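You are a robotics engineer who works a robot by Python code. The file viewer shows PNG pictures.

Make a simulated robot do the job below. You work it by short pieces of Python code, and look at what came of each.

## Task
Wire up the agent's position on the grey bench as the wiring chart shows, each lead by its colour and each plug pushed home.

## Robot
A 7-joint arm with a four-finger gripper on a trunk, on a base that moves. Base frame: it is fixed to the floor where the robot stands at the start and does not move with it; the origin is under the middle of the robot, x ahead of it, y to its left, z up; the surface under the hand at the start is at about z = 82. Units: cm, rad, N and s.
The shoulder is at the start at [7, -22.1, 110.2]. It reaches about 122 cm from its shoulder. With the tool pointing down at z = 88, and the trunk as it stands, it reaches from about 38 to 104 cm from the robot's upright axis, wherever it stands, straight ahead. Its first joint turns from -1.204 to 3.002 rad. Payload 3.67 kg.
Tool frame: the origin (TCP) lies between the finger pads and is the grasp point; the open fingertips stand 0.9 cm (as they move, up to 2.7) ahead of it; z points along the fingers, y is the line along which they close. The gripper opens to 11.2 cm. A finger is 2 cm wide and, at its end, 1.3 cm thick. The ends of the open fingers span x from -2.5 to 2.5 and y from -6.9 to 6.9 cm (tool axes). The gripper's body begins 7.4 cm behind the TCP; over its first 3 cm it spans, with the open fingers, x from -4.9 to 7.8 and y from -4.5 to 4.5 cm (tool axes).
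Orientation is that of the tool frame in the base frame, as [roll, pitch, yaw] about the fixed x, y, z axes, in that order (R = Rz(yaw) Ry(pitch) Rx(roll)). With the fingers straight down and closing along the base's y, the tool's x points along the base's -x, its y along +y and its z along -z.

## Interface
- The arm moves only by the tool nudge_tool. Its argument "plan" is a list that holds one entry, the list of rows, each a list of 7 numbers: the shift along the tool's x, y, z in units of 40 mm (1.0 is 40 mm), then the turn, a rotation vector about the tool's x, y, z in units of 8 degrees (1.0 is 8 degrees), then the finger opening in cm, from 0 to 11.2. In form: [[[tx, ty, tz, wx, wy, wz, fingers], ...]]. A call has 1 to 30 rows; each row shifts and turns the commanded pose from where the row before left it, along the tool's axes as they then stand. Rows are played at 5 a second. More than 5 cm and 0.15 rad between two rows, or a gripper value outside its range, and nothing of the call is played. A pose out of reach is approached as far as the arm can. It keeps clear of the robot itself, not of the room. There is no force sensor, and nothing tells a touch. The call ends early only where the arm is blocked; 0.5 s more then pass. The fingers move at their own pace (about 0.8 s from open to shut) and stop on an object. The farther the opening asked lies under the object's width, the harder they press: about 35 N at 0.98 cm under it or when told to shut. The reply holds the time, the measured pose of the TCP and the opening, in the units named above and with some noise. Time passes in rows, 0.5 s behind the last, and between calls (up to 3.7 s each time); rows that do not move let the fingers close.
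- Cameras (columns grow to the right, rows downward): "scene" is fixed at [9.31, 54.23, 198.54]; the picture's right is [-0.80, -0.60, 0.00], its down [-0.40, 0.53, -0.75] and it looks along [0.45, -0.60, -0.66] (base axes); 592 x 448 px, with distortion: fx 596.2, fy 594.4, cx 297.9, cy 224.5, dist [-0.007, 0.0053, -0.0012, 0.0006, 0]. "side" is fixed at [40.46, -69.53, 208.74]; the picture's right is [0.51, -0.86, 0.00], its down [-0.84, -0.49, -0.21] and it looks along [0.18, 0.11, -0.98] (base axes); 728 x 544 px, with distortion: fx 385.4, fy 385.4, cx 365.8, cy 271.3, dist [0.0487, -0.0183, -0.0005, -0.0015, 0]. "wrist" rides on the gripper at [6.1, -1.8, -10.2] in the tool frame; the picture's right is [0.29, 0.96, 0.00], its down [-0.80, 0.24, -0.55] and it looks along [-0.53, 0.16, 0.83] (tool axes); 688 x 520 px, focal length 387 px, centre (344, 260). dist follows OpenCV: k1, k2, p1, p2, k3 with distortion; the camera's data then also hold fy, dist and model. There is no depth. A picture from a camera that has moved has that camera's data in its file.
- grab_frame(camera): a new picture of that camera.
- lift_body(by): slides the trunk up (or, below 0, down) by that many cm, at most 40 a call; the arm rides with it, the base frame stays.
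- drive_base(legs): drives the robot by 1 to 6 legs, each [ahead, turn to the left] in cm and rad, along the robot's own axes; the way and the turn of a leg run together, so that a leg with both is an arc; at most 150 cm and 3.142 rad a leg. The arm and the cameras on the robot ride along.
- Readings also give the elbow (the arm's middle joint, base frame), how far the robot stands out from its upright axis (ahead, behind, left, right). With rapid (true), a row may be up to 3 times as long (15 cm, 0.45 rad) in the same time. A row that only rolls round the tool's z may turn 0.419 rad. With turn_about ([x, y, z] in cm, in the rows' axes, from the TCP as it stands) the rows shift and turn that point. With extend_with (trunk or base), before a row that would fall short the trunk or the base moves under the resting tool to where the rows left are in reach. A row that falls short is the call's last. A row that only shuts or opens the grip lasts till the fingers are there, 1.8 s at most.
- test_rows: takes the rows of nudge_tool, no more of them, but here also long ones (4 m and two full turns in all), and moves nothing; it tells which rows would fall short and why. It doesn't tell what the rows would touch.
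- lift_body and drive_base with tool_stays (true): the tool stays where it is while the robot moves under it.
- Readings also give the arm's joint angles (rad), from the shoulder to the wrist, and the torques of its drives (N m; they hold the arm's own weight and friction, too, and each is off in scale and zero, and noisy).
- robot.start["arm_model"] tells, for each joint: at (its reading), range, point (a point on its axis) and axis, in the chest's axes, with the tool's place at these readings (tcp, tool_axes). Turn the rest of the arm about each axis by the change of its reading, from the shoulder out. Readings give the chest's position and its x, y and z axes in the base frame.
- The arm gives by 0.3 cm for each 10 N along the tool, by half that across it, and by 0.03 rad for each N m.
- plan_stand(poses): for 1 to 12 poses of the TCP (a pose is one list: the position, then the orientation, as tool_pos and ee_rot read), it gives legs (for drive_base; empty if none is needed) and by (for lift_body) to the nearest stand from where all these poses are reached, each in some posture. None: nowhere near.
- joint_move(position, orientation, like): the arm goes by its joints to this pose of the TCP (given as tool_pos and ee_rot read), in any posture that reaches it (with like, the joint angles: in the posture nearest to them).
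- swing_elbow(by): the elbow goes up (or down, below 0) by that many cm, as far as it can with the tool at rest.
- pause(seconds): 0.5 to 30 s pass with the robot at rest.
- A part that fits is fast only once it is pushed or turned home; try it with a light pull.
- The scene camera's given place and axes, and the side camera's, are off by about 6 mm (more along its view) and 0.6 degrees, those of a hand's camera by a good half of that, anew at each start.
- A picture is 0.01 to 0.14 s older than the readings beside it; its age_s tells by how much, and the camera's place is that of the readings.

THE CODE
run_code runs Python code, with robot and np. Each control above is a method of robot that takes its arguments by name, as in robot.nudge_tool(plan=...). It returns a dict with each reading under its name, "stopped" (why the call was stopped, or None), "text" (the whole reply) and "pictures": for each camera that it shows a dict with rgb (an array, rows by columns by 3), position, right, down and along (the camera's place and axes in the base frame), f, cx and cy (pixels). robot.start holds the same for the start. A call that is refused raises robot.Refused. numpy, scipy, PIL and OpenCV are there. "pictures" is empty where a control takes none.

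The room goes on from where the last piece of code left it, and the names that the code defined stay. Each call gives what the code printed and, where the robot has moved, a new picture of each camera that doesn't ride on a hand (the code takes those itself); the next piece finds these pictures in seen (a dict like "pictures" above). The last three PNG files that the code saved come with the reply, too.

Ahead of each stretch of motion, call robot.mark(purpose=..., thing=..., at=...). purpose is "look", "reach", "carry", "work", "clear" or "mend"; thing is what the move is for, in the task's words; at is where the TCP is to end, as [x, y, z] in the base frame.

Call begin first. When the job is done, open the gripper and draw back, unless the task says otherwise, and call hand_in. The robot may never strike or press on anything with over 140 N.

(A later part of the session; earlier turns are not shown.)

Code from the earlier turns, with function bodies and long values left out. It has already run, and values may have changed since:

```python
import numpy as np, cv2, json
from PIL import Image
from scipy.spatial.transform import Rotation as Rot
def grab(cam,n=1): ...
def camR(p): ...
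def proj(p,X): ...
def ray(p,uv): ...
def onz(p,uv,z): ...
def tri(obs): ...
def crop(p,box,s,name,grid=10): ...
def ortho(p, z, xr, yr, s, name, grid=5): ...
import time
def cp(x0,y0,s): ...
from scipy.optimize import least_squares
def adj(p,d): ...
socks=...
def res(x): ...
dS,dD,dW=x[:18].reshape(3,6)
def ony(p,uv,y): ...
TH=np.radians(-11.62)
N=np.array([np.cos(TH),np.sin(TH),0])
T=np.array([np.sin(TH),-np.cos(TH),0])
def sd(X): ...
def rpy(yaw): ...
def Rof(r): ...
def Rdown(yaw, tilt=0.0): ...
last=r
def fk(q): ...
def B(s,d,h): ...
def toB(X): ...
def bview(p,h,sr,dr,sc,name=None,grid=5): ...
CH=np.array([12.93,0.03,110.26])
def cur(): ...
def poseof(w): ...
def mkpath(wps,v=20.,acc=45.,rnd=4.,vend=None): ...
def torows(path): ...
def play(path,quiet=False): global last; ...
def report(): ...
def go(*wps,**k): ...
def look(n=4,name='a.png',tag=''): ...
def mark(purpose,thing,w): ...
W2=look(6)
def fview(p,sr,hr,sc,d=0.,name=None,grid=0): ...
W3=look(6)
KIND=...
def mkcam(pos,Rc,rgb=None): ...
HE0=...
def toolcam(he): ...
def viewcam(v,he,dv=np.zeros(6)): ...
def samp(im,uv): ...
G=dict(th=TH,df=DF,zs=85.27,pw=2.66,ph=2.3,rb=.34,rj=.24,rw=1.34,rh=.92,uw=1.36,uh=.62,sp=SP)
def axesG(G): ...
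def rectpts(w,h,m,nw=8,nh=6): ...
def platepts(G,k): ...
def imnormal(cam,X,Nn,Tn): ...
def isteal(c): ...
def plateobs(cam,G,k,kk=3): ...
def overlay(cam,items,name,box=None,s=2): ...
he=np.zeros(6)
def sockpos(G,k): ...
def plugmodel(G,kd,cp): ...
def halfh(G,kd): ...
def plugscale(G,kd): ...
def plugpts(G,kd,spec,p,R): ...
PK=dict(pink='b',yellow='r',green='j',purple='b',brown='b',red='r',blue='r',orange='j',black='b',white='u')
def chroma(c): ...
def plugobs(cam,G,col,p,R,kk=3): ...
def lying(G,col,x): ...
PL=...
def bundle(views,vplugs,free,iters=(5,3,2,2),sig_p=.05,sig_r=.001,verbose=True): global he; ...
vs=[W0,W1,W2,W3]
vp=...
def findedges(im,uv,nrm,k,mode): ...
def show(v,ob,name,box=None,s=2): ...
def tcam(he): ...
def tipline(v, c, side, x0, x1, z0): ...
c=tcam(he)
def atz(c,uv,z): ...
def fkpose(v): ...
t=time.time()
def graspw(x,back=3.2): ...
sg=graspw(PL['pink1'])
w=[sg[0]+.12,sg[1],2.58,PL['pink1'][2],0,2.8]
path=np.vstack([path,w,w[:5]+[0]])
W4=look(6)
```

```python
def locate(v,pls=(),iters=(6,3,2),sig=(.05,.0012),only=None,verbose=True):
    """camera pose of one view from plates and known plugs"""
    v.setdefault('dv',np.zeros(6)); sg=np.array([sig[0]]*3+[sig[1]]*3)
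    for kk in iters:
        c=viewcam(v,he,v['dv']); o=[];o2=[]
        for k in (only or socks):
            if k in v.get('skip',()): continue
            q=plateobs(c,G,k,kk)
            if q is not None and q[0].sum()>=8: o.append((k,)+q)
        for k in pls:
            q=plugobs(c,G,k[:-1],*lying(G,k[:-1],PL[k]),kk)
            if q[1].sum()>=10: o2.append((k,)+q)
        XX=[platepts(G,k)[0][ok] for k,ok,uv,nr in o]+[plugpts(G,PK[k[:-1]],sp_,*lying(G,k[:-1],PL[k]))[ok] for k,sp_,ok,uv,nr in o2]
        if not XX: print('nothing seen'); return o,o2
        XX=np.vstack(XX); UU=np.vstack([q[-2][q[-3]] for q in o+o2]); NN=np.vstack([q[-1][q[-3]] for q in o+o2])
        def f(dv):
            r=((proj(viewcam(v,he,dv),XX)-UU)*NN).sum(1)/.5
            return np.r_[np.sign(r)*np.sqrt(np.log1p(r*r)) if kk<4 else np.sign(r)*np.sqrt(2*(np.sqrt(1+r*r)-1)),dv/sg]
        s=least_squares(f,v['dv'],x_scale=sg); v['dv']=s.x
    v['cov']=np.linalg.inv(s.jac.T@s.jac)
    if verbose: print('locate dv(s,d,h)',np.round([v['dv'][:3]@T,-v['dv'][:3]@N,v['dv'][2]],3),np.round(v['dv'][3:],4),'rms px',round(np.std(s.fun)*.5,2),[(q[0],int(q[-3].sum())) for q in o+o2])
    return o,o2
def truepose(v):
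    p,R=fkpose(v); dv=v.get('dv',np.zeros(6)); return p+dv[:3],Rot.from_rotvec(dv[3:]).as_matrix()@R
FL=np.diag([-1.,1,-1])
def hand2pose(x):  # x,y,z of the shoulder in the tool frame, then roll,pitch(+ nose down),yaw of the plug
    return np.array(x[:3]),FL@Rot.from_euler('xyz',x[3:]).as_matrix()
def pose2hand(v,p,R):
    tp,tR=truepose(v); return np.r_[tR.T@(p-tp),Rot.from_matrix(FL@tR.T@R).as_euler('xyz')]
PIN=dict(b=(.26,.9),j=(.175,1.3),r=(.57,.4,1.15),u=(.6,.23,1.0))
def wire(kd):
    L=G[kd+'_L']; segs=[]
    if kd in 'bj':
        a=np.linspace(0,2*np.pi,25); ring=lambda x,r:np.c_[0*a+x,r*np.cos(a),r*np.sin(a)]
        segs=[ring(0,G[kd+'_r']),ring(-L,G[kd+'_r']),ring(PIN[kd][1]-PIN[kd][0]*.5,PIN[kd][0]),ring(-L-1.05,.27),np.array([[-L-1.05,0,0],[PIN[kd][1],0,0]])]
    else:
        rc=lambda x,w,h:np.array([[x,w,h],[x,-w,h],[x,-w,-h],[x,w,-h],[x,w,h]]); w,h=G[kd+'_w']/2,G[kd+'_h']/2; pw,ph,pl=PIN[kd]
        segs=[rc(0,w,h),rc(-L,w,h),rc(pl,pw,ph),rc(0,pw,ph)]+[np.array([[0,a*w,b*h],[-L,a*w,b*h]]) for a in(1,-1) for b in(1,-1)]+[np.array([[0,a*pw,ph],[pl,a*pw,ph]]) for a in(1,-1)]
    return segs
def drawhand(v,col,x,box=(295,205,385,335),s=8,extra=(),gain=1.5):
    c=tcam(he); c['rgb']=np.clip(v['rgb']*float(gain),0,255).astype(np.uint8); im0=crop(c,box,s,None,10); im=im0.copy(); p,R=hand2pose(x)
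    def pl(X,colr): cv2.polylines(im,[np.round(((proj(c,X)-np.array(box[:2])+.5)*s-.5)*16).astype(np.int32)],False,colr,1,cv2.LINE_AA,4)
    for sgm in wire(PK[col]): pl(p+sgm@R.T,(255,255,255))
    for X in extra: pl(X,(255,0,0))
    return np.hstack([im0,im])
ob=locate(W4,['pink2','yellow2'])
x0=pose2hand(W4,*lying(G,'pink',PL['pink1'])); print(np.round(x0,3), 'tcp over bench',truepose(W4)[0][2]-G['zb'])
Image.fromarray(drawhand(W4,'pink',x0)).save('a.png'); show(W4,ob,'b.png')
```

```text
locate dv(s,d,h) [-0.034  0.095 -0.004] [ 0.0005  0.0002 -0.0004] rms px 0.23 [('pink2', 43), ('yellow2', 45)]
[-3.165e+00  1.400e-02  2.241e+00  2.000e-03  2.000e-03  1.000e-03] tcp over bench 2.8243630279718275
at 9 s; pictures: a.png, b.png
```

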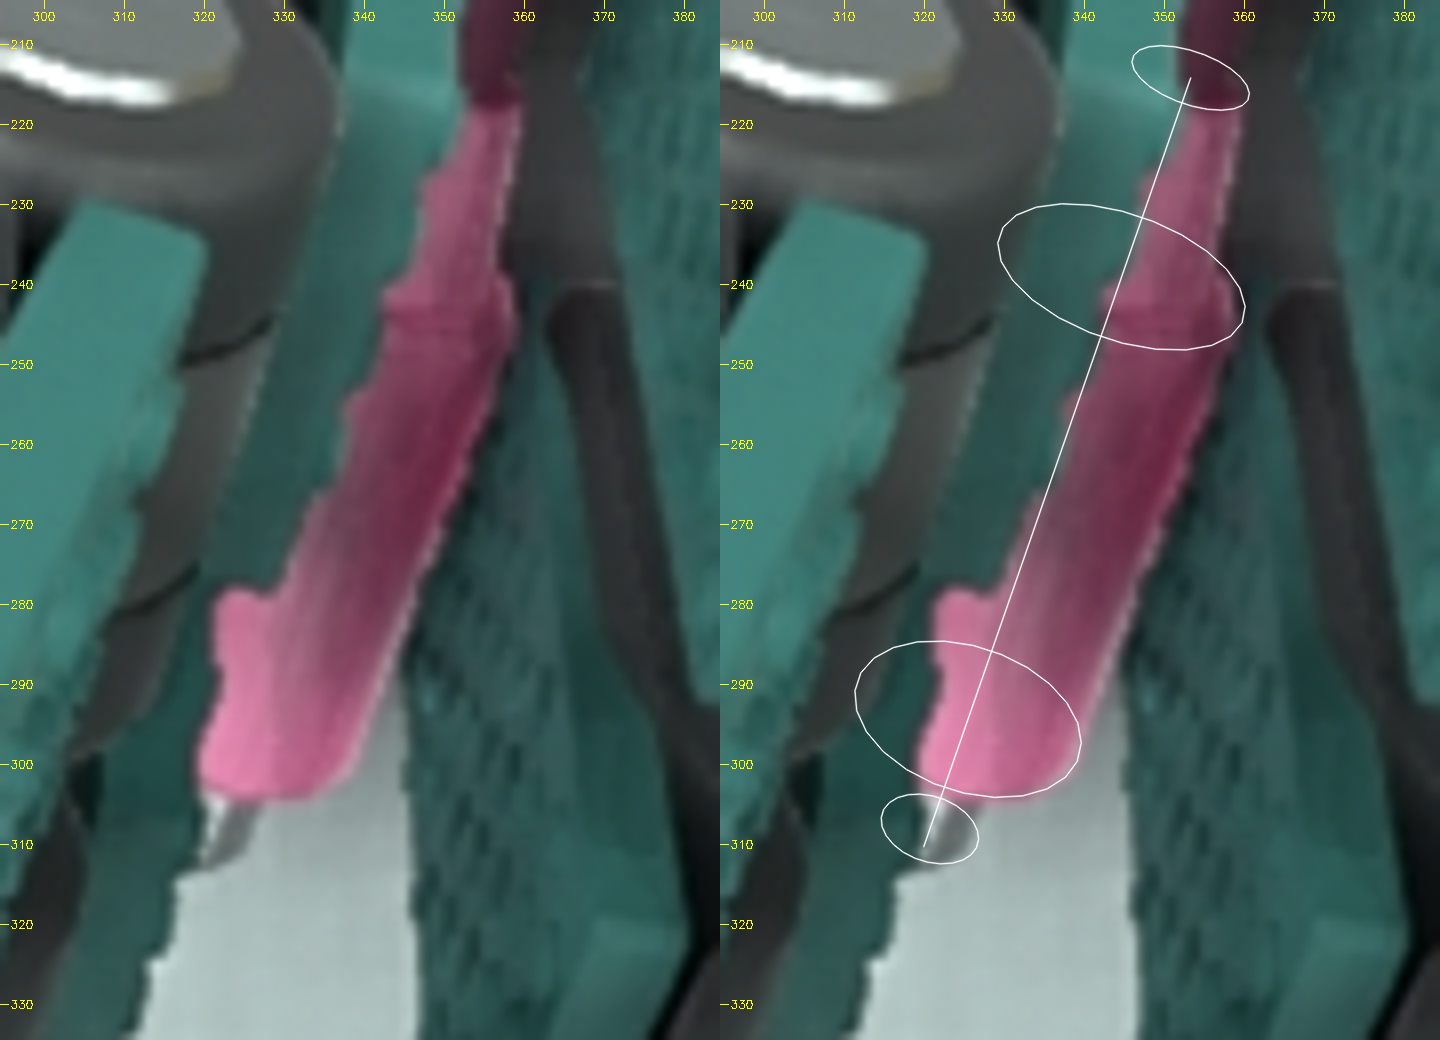

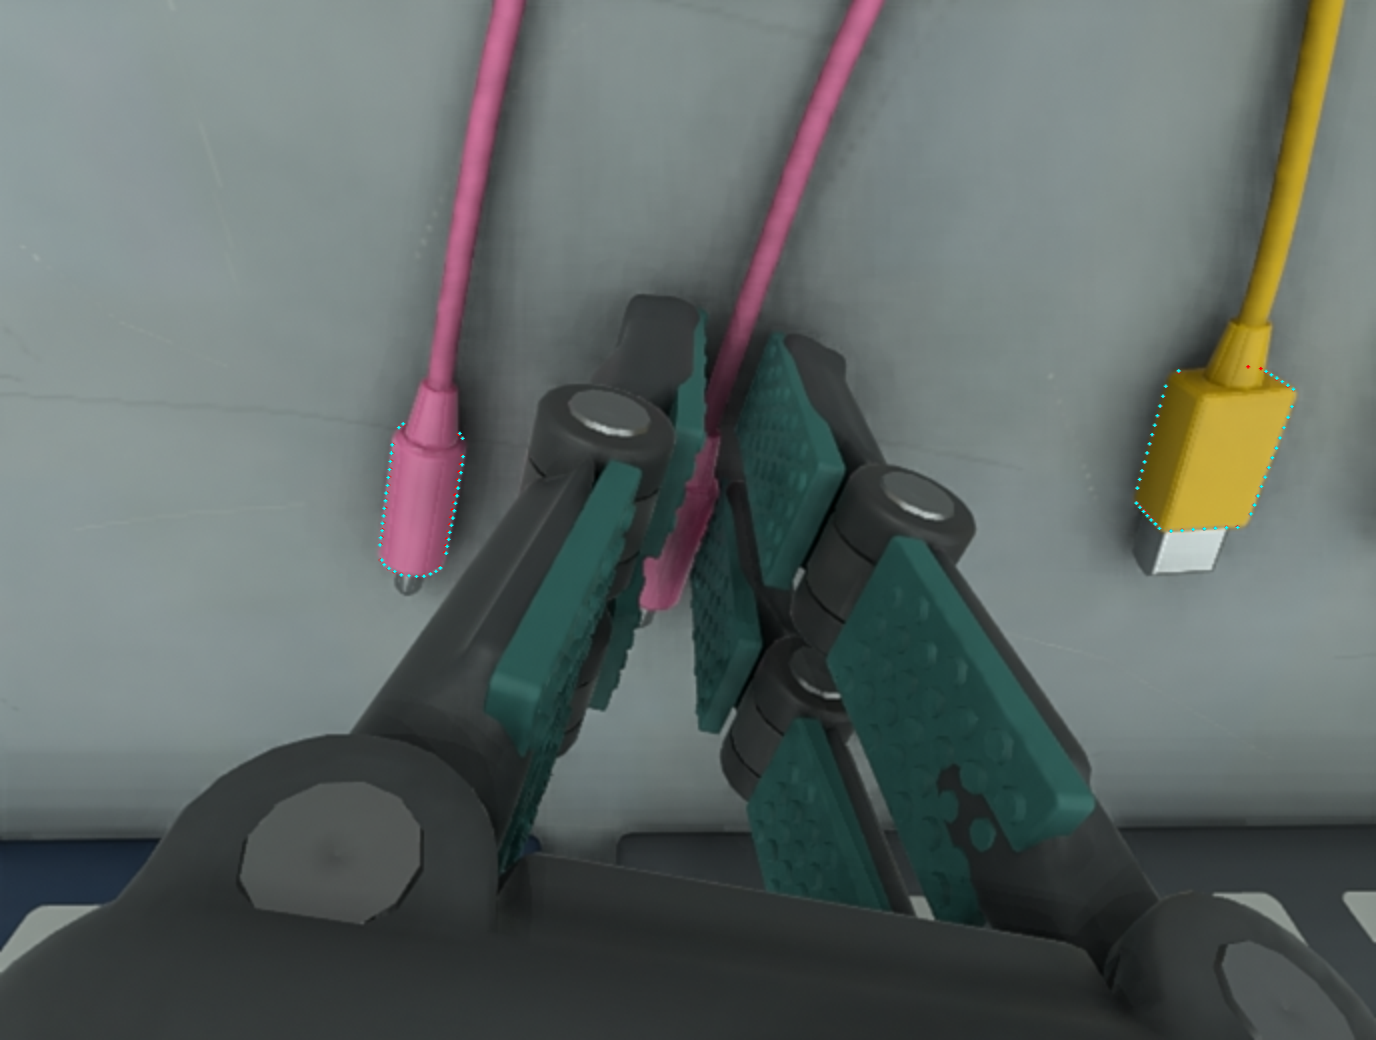

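```python
def homepose(k,x,gap=0.,useang=True):
    """TCP pose (bench coords) that puts the held plug's shoulder gap cm before socket k"""
    n,t=axesG(G); psi=np.degrees(G['th']-TH)-(np.degrees(x[5]) if useang else 0); tilt=np.degrees(x[4]) if useang else 0.
    R=Rdown(TH+np.radians(psi),np.radians(tilt))
    return np.r_[toB(sockpos(G,k)-n*gap-R@x[:3]),psi,tilt,0]
def tiperr(v,col,x,k):
    tp,tR=truepose(v); p,R=hand2pose(x); p=tp+tR@p; R=tR@R; n,t=axesG(G)
    tip=p+R[:,0]*PIN[PK[col]][-1]; e=tip-sockpos(G,k); gap=-(p-sockpos(G,k))@n
    ang=np.degrees(Rot.from_matrix(Rot.from_euler('z',G['th']).as_matrix().T@R).as_euler('xyz'))
    print('tip: right %.3f up %.3f | shoulder gap %.3f | roll %.2f pitch(down) %.2f yaw(left) %.2f'%(e@t,e[2],gap,*ang))
    return np.array([e@t,gap,e[2]]),ang
def sockrings(v,k):
    tp,tR=truepose(v); X=platepts(G,k)[0]; n,t=axesG(G); c0=sockpos(G,k); z=np.array([0,0,1.])
    rc=lambda w,h:np.array([c0+a*w/2*t+b*h/2*z for a,b in((1,1),(1,-1),(-1,-1),(-1,1),(1,1))])
    kd=KIND[k]; hole=np.r_[X[28:],X[28:29]] if kd in 'bj' else rc(G[kd+'w'],G[kd+'h'])
    return [(Y-tp)@tR for Y in (rc(G['pw'],G['ph']),hole)]
XH=x0.copy(); XH[3:]=0
hp=homepose('oD',XH,1.8); print(hp)
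c_=cur()
mark('carry','pink lead plug to desk outlet D',hp)
go([c_[0],c_[1],5.2,c_[3],0,0],hp+[0,2.5,0,0,0,0],hp,v=10,acc=25,rnd=2)
V=look(6); ob=locate(V); tiperr(V,'pink',XH,'oD')
show(V,ob,'a.png'); Image.fromarray(drawhand(V,'pink',XH,box=(280,225,370,375),s=7,extra=sockrings(V,'oD'))).save('b.png')
```

```text
[32.29225234  5.68070456  5.26759311 -0.32380484  0.          0.        ]
t 10.8 stopped None cmd [32.29  5.68  5.27 -0.32 -0.    0.  ] w 1.23 
  read-cmd [-0.02 -0.04 -0.13] fk-cmd [ 0.04 -0.03 -0.03] rot [-0.0014 -0.0002  0.0032] chest [12.96, 0.01, 110.28] tq [35.84, -15.94, 3.8, -10.35, -0.13, 0.25, -0.04]
locate dv(s,d,h) [-0.048  0.062  0.083] [0.0006 0.0002 0.0018] rms px 0.21 [('oREC', 40), ('oA', 40), ('oD', 15), ('oVOICE', 22), ('pLINE', 29)]
tip: right -0.008 up 0.054 | shoulder gap 1.836 | roll 0.11 pitch(down) 0.01 yaw(left) -0.08
at 11 s; pictures: scene, side, a.png, b.png
```

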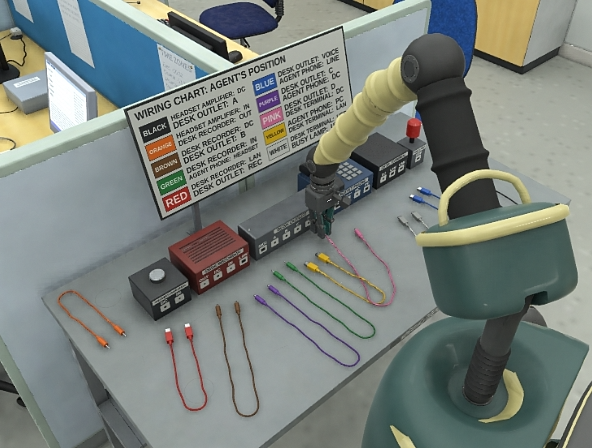

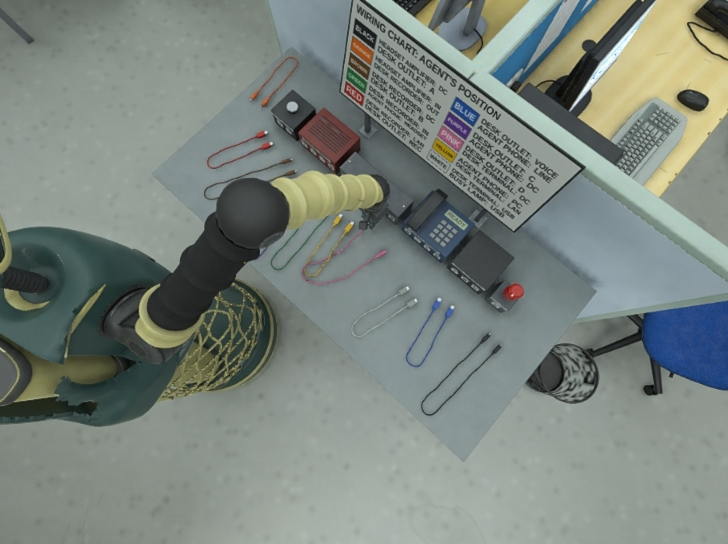

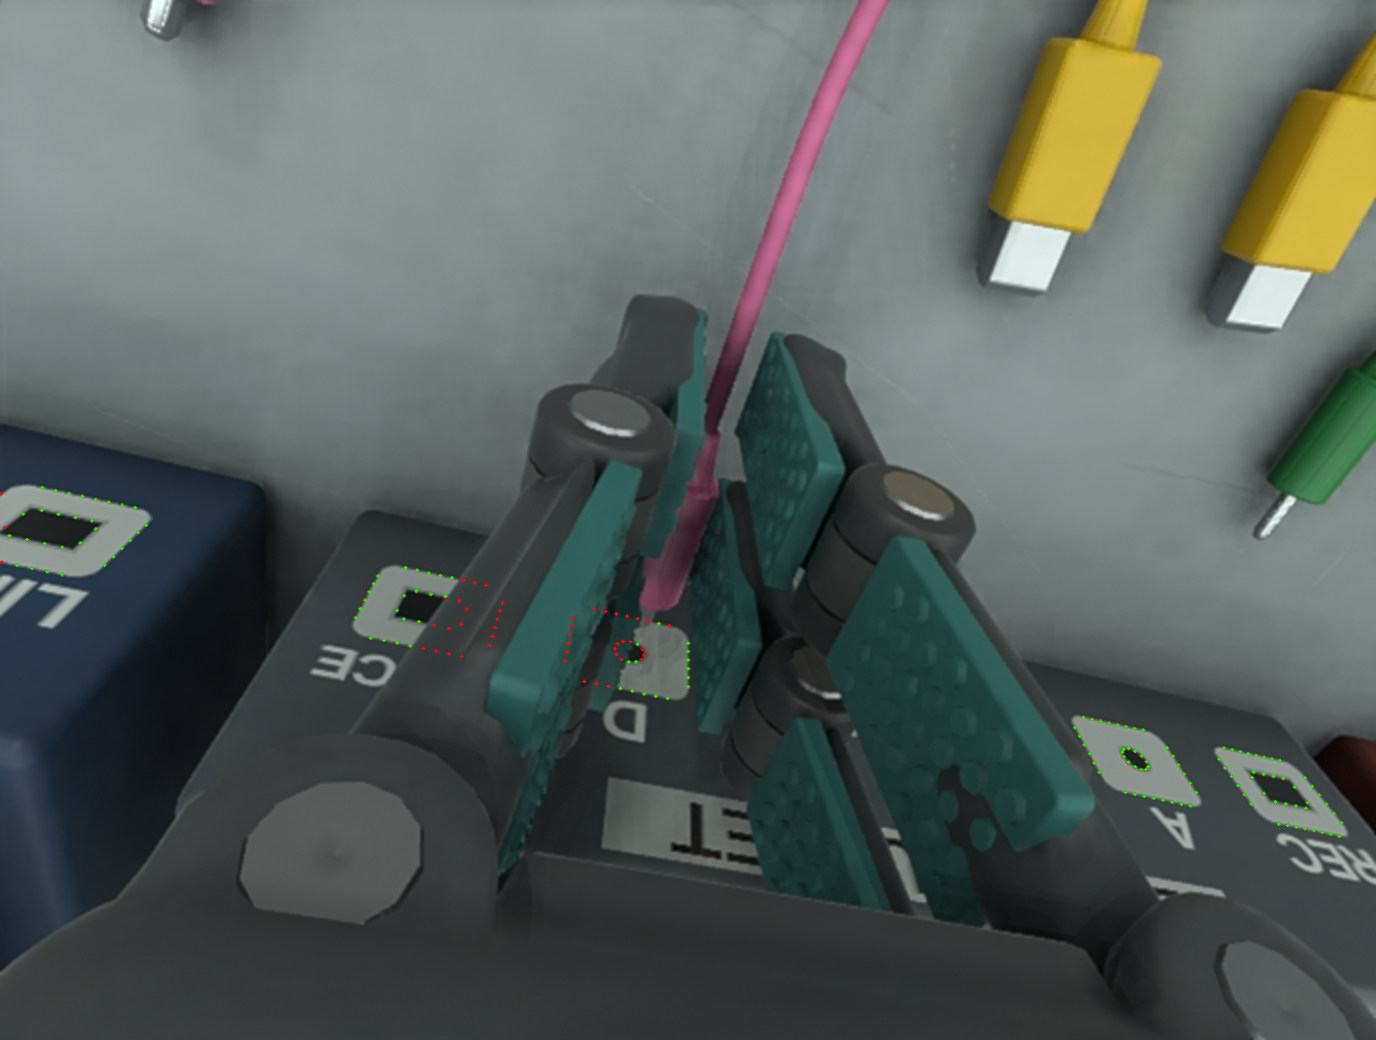

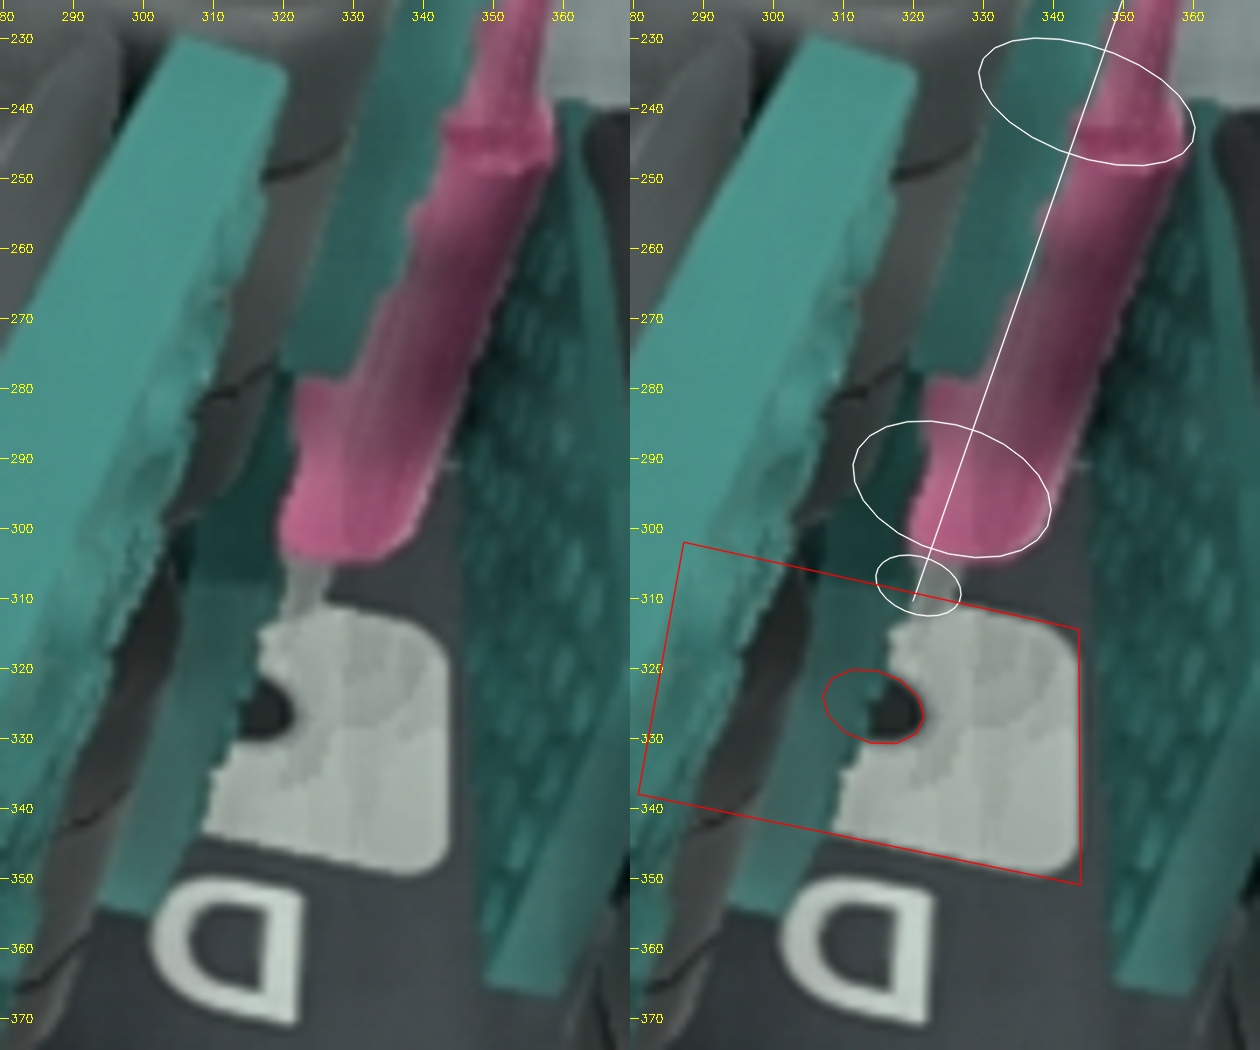

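```python
def axial(dist,lat=0.,up=0.,base=None):
    n,t=axesG(G); w=(cur() if base is None else np.array(base,float)).copy(); w[:3]=toB(B(*w[:3])+n*dist+t*lat+np.array([0,0,up])); return w
w1=axial(.6,.008,-.054); w2=axial(1.836+.15,.008,-.054)
mark('work','pink lead plug into desk outlet D',w2)
go(w1,w2,v=2.5,acc=10,rnd=.2)
V=look(6); ob=locate(V); tiperr(V,'pink',XH,'oD')
show(V,ob,'a.png'); Image.fromarray(drawhand(V,'pink',XH,box=(280,215,370,365),s=7,extra=sockrings(V,'oD'))).save('b.png')
```

```text
t 12.4 stopped None cmd [32.31  3.69  5.21 -0.32 -0.    0.  ] w 1.23 
  read-cmd [-0.13  0.1  -0.11] fk-cmd [0.01 0.25 0.01] rot [-0.0001  0.0047  0.0021] chest [12.87, 0.04, 110.28] tq [36.74, -16.06, 4.31, -14.8, -0.05, 2.02, -0.14]
locate dv(s,d,h) [-0.066  0.115  0.093] [0.0019 0.0002 0.0009] rms px 0.24 [('oREC', 33), ('oA', 40), ('oB', 9), ('oVOICE', 30), ('pLINE', 25)]
tip: right -0.044 up 0.031 | shoulder gap 0.195 | roll 0.11 pitch(down) 0.30 yaw(left) -0.07
at 12 s; pictures: scene, side, a.png, b.png
```

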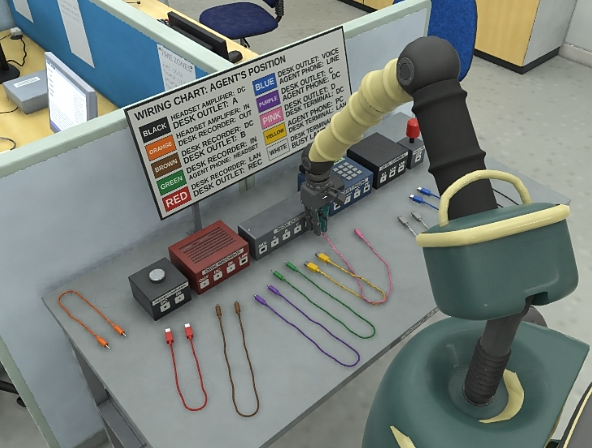

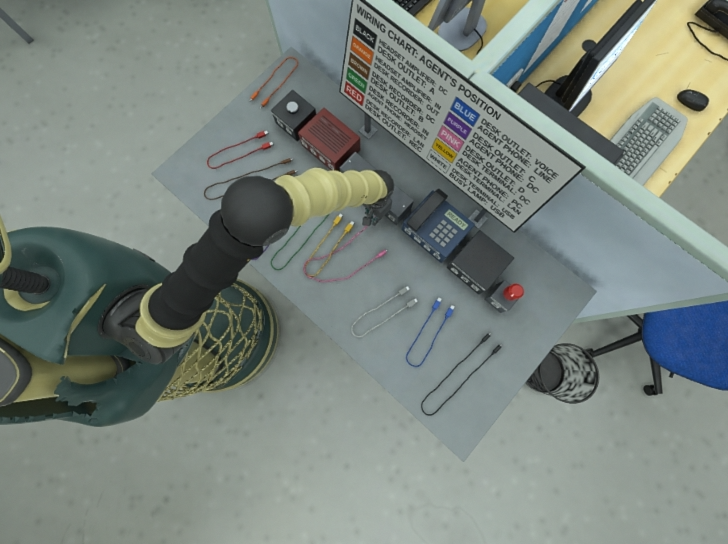

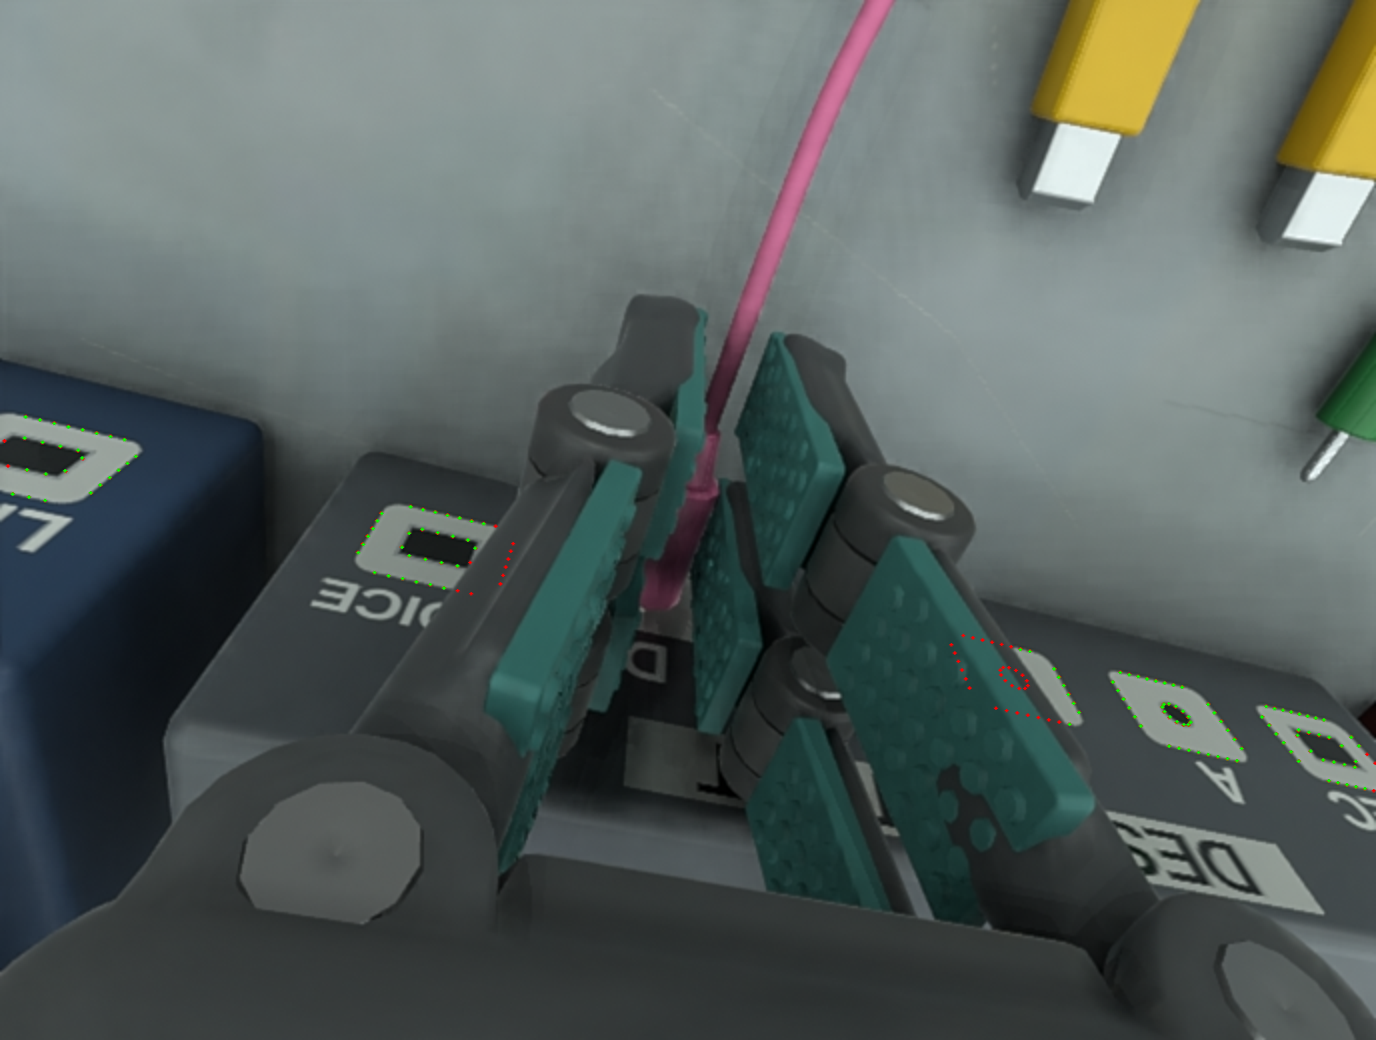

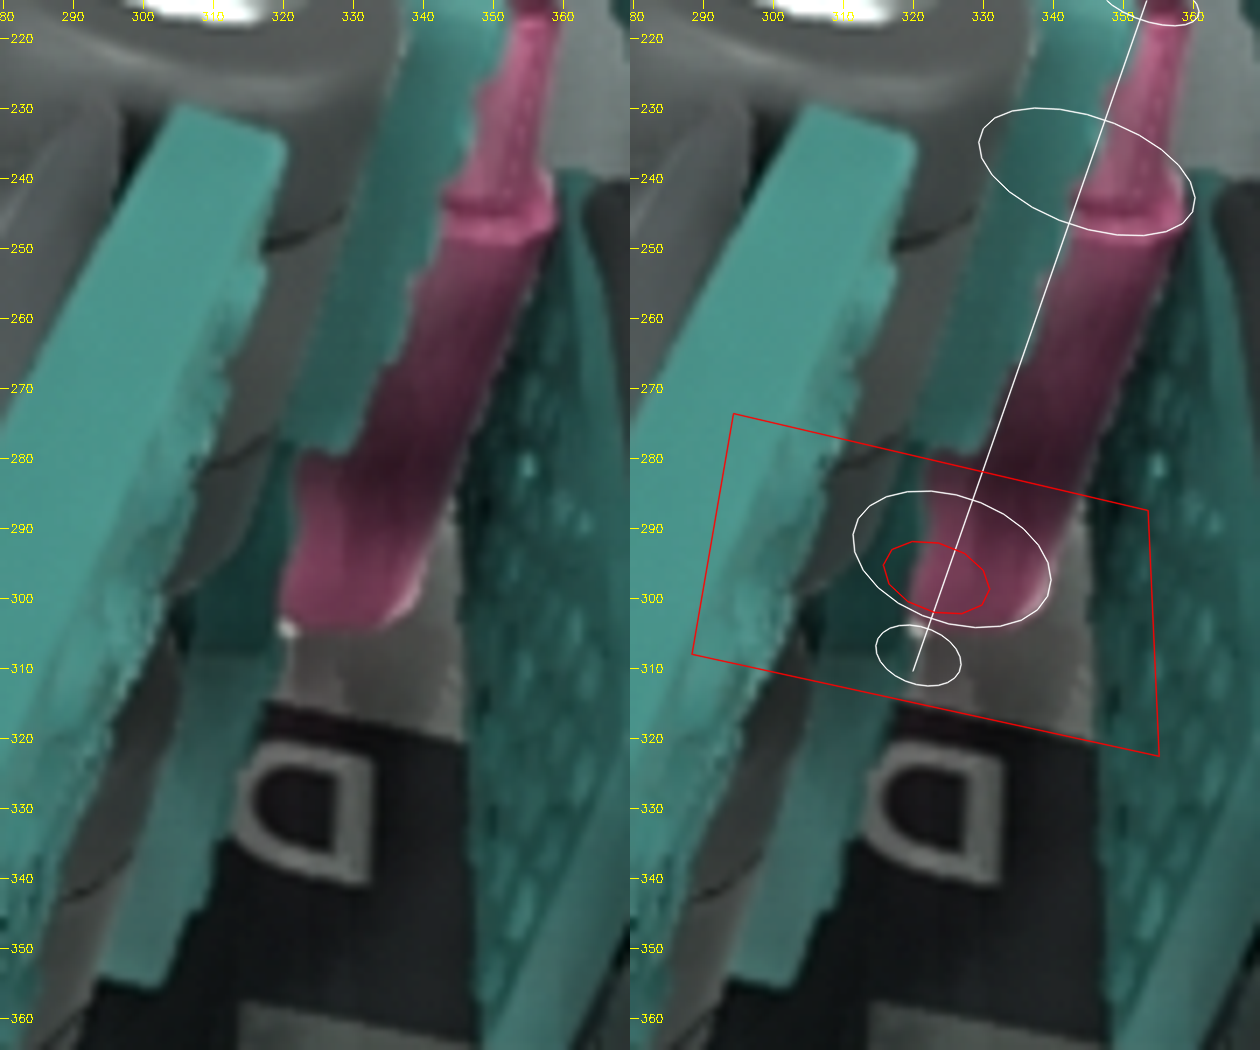

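```python
def force():
    """rough push (N) along the socket axis, from the wrist torques"""
    q=last['joint angles']; tq=np.array(last['joint torques']); J=[]
    pf,Rf=fk(q); pt=pf+Rf@np.array([-3,0,2.24])
    for j in(4,5):
        dq=np.array(q,float); dq[j]+=1e-4; p2,R2=fk(dq); J.append(((p2+R2@np.array([-3,0,2.24]))-pt)/1e-4/100)
    J=np.array(J)@np.array([N,T]).T
    return np.round(np.linalg.solve(J,tq[4:6]-np.array([-.1,.27])),1)
print(force())
play([axial(.15),axial(.3)])
V=look(6); ob=locate(V); tiperr(V,'pink',XH,'oD'); print(force())
Image.fromarray(drawhand(V,'pink',XH,box=(280,215,370,365),s=7,extra=sockrings(V,'oD'))).save('a.png')
```

```text
[ 7.2 -0.1]
t 13.0 stopped None cmd [32.31  3.39  5.21 -0.32 -0.    0.  ] w 1.23 
  read-cmd [-0.11  0.48  0.05] fk-cmd [-0.01  0.41 -0.01] rot [-0.0005  0.0103  0.0011] chest [12.84, -0.03, 110.24] tq [37.91, -15.98, 5.68, -16.37, 0.03, 3.08, 0.13]
locate dv(s,d,h) [-0.037  0.107  0.126] [0.0017 0.0001 0.0009] rms px 0.26 [('oREC', 32), ('oA', 40), ('oB', 13), ('oVOICE', 31), ('pLINE', 25)]
tip: right -0.042 up 0.022 | shoulder gap 0.056 | roll 0.12 pitch(down) 0.62 yaw(left) -0.01
[11.5 -0.6]
at 13 s; pictures: scene, side, a.png
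```

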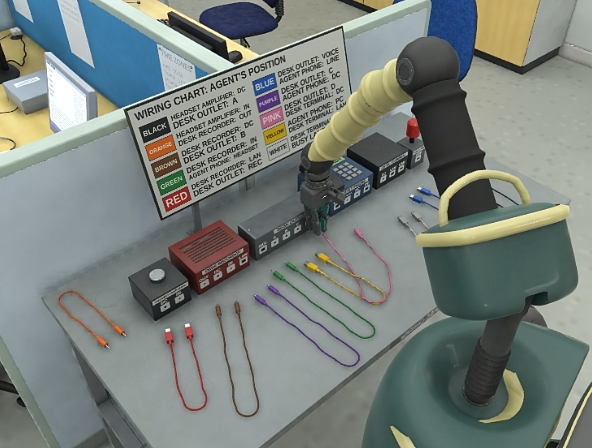

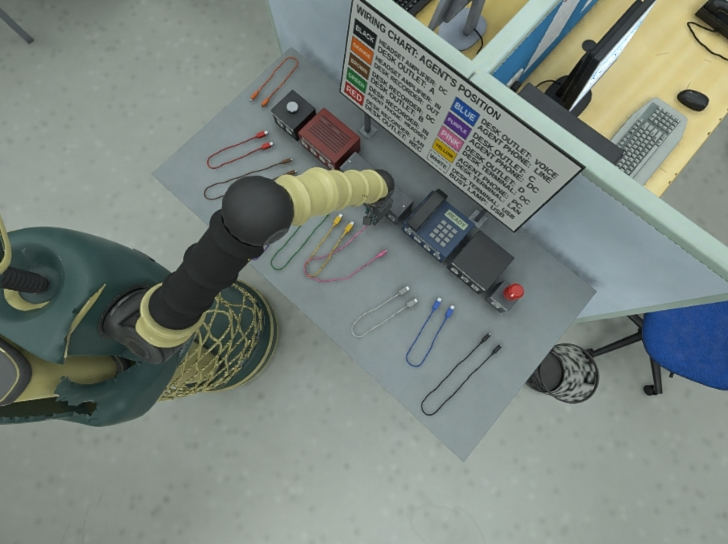

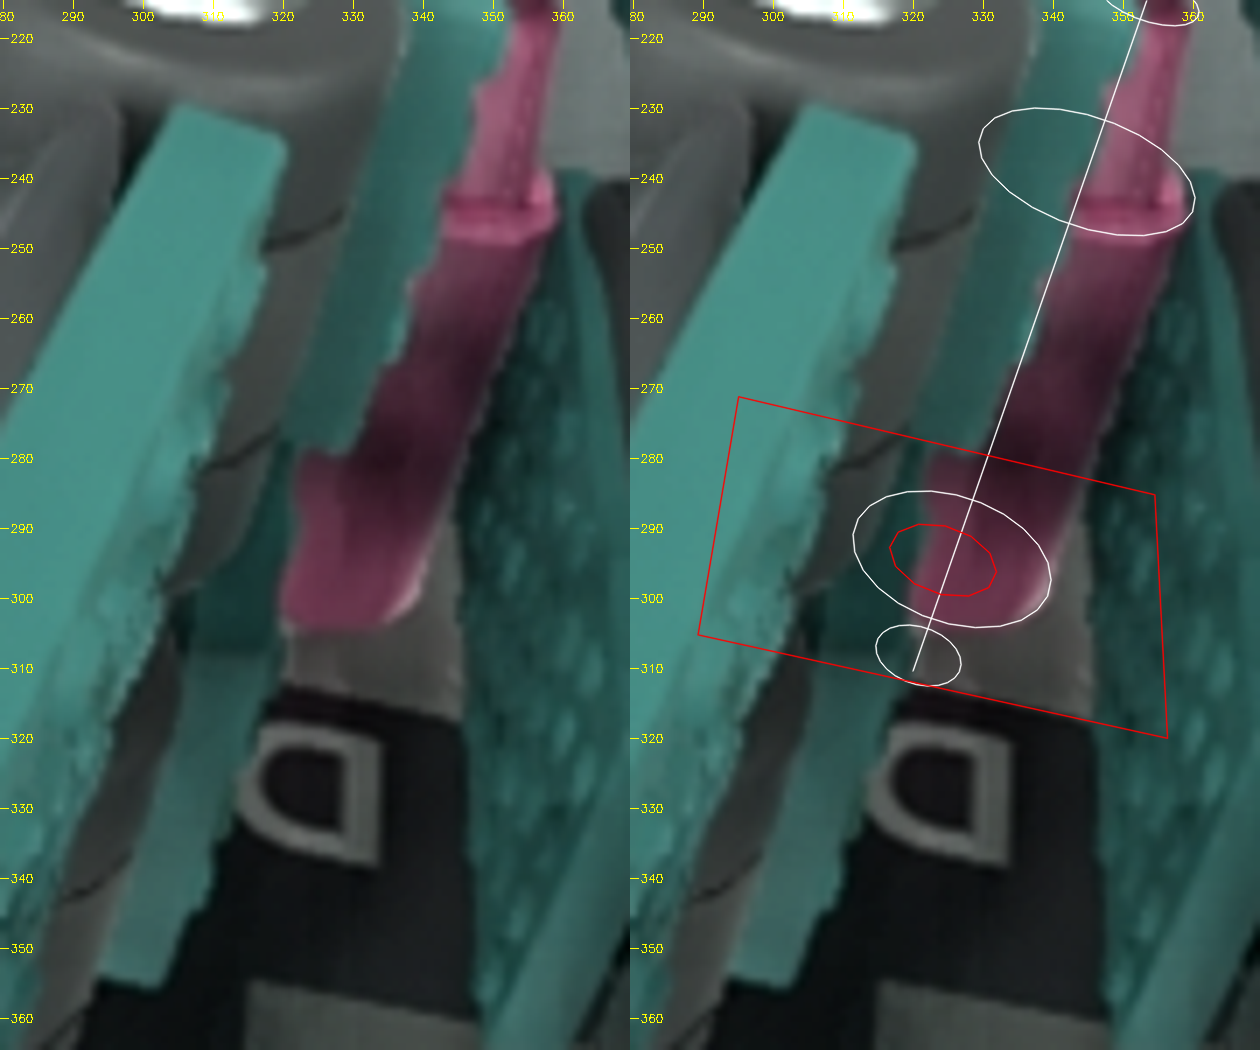

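```python
play([axial(.125),axial(.25)])
V=look(6,None); ob=locate(V); tiperr(V,'pink',XH,'oD'); print(force())
Image.fromarray(drawhand(V,'pink',XH,box=(280,215,370,365),s=7,extra=sockrings(V,'oD'))).save('a.png')
```

```text
t 13.6 stopped None cmd [32.31  3.14  5.21 -0.32 -0.    0.  ] w 1.23 
  read-cmd [-0.1   0.72  0.07] fk-cmd [-0.09  0.63 -0.1 ] rot [-0.0047  0.0171 -0.0018] chest [12.83, 0.09, 110.22] tq [40.14, -16.25, 6.27, -23.96, -0.24, 5.61, -0.04]
locate dv(s,d,h) [0.065 0.116 0.229] [ 0.0001 -0.0001  0.0006] rms px 0.31 [('oREC', 32), ('oA', 40), ('oB', 13), ('oVOICE', 31), ('pLINE', 25)]
tip: right -0.031 up 0.006 | shoulder gap 0.046 | roll 0.28 pitch(down) 0.98 yaw(left) 0.14
[21.8  2. ]
at 14 s; pictures: scene, side, a.png
```

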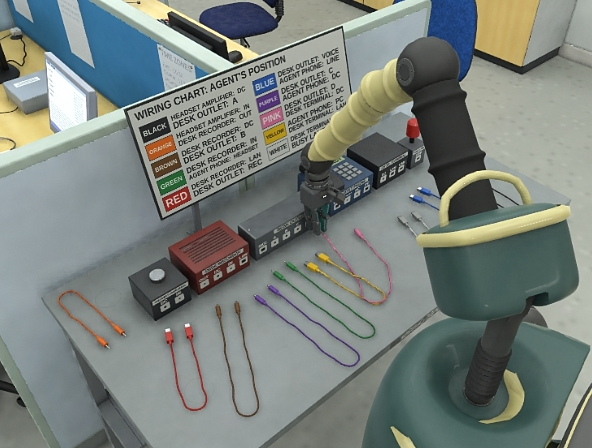

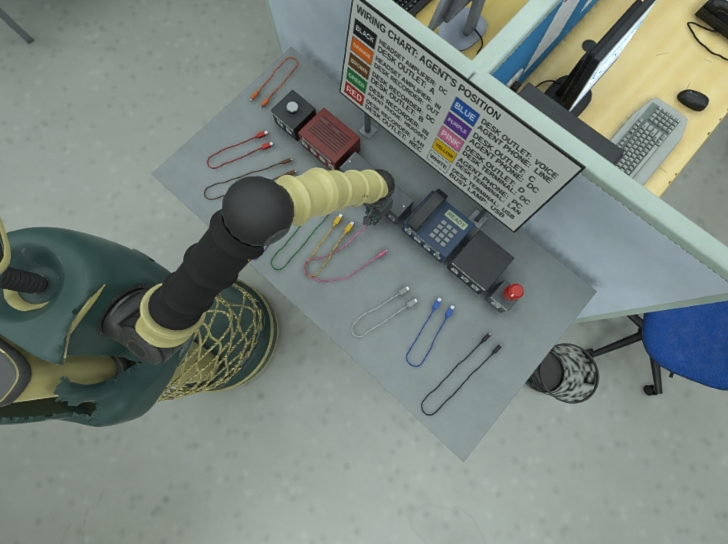

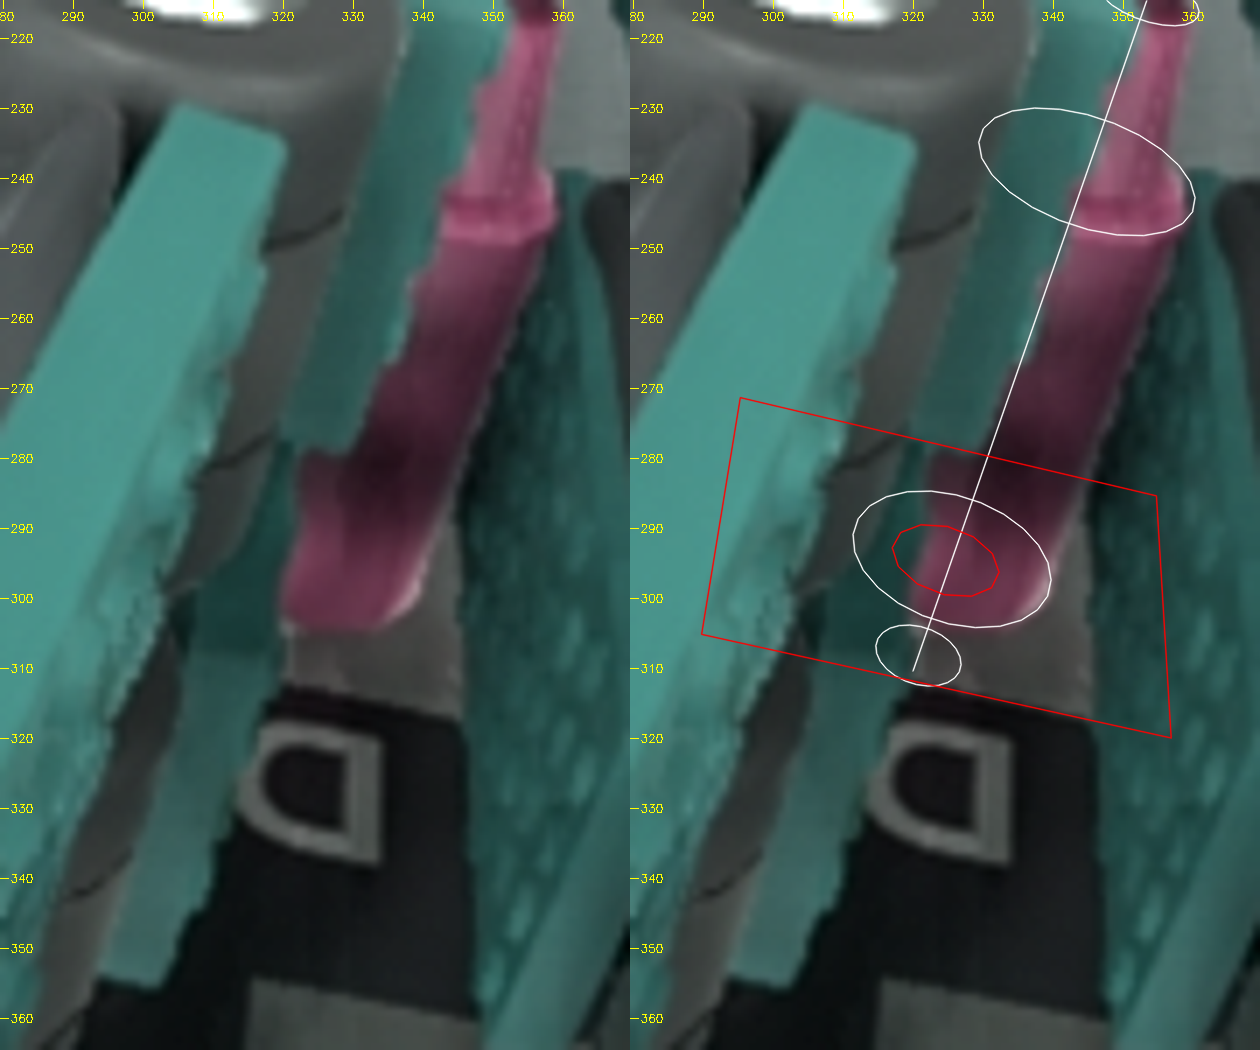

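```python
play([axial(-.4),axial(-.75),axial(-.88)])
V=look(6,None); ob=locate(V); tiperr(V,'pink',XH,'oD'); print(force())
D2=adj(grab('side',4),dD); bview(D2,.55,(15,80),(-4,42),20,'a.png');
```

```text
t 14.4 stopped None cmd [32.31  4.02  5.21 -0.32 -0.    0.  ] w 1.23 
  read-cmd [-0.1  -0.13  0.02] fk-cmd [ 0.05 -0.12  0.03] rot [-0.0018  0.0021 -0.0007] chest [12.94, -0.05, 110.16] tq [36.41, -15.37, 0.97, -10.16, -0.47, 0.25, 0.09]
locate dv(s,d,h) [-0.085  0.019  0.054] [0.0012 0.0005 0.0003] rms px 0.23 [('oREC', 32), ('oA', 40), ('oB', 13), ('oVOICE', 31), ('pLINE', 25)]
tip: right -0.034 up 0.020 | shoulder gap 0.052 | roll 0.16 pitch(down) 0.16 yaw(left) 0.06
[-0.2  3.1]
at 14 s; pictures: scene, side, a.png
```

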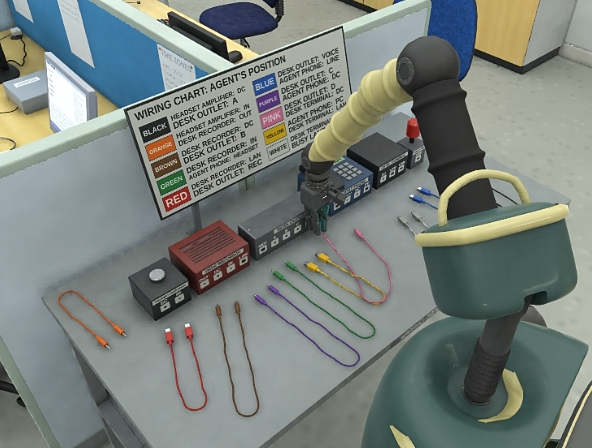

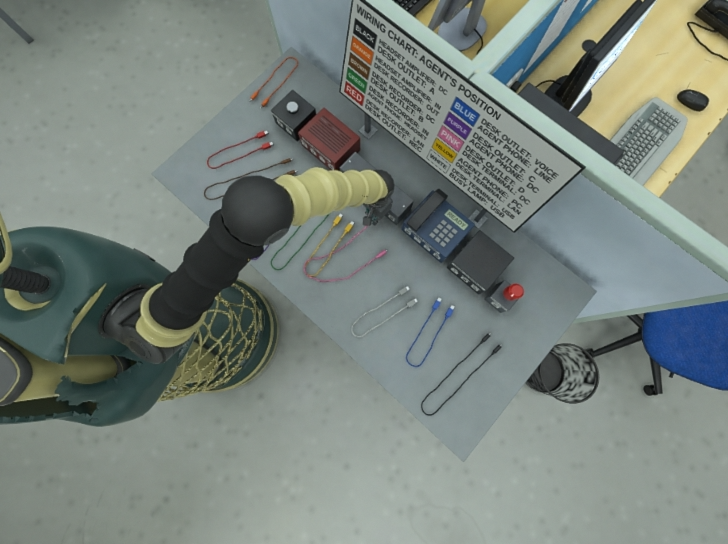

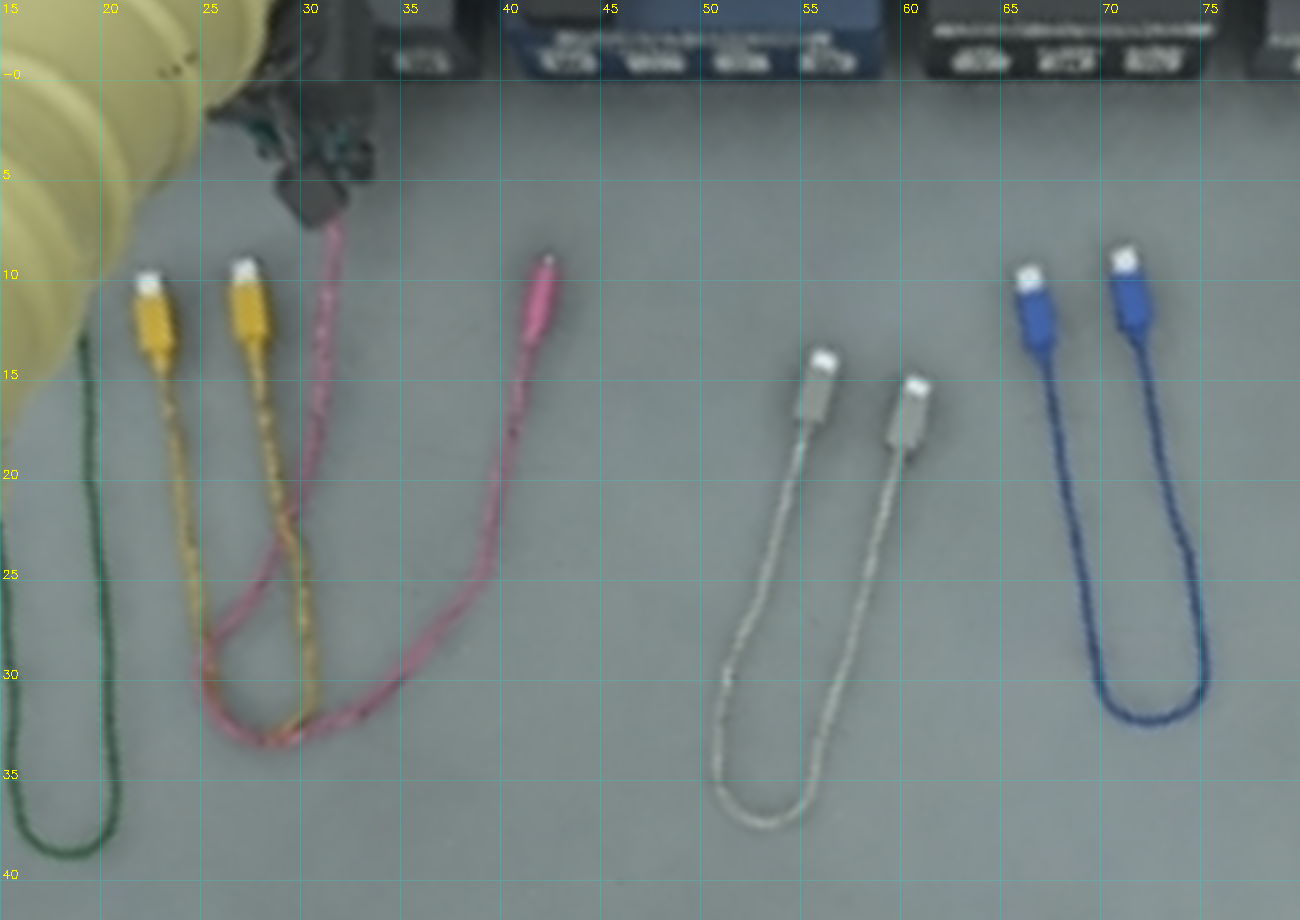

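```python
play([axial(-.15)])
V=look(6,None); ob=locate(V); tiperr(V,'pink',XH,'oD'); print(force())
crop(D2,(285,215,400,305),10,'a.png');
```

```text
t 14.9 stopped None cmd [32.31  4.17  5.21 -0.32 -0.    0.  ] w 1.23 
  read-cmd [-0.09 -0.27 -0.  ] fk-cmd [-0.02 -0.26  0.16] rot [-0.0013 -0.0051 -0.0018] chest [12.97, -0.08, 110.17] tq [35.89, -14.92, 0.6, -8.1, -0.46, -1.21, 0.06]
locate dv(s,d,h) [-0.013  0.035 -0.092] [ 0.0017  0.0008 -0.0006] rms px 0.25 [('oREC', 32), ('oA', 40), ('oB', 13), ('oVOICE', 31), ('pLINE', 25)]
tip: right -0.040 up 0.034 | shoulder gap 0.063 | roll 0.16 pitch(down) -0.23 yaw(left) 0.07
[-6.2  2.9]
at 15 s; pictures: scene, side, a.png
```

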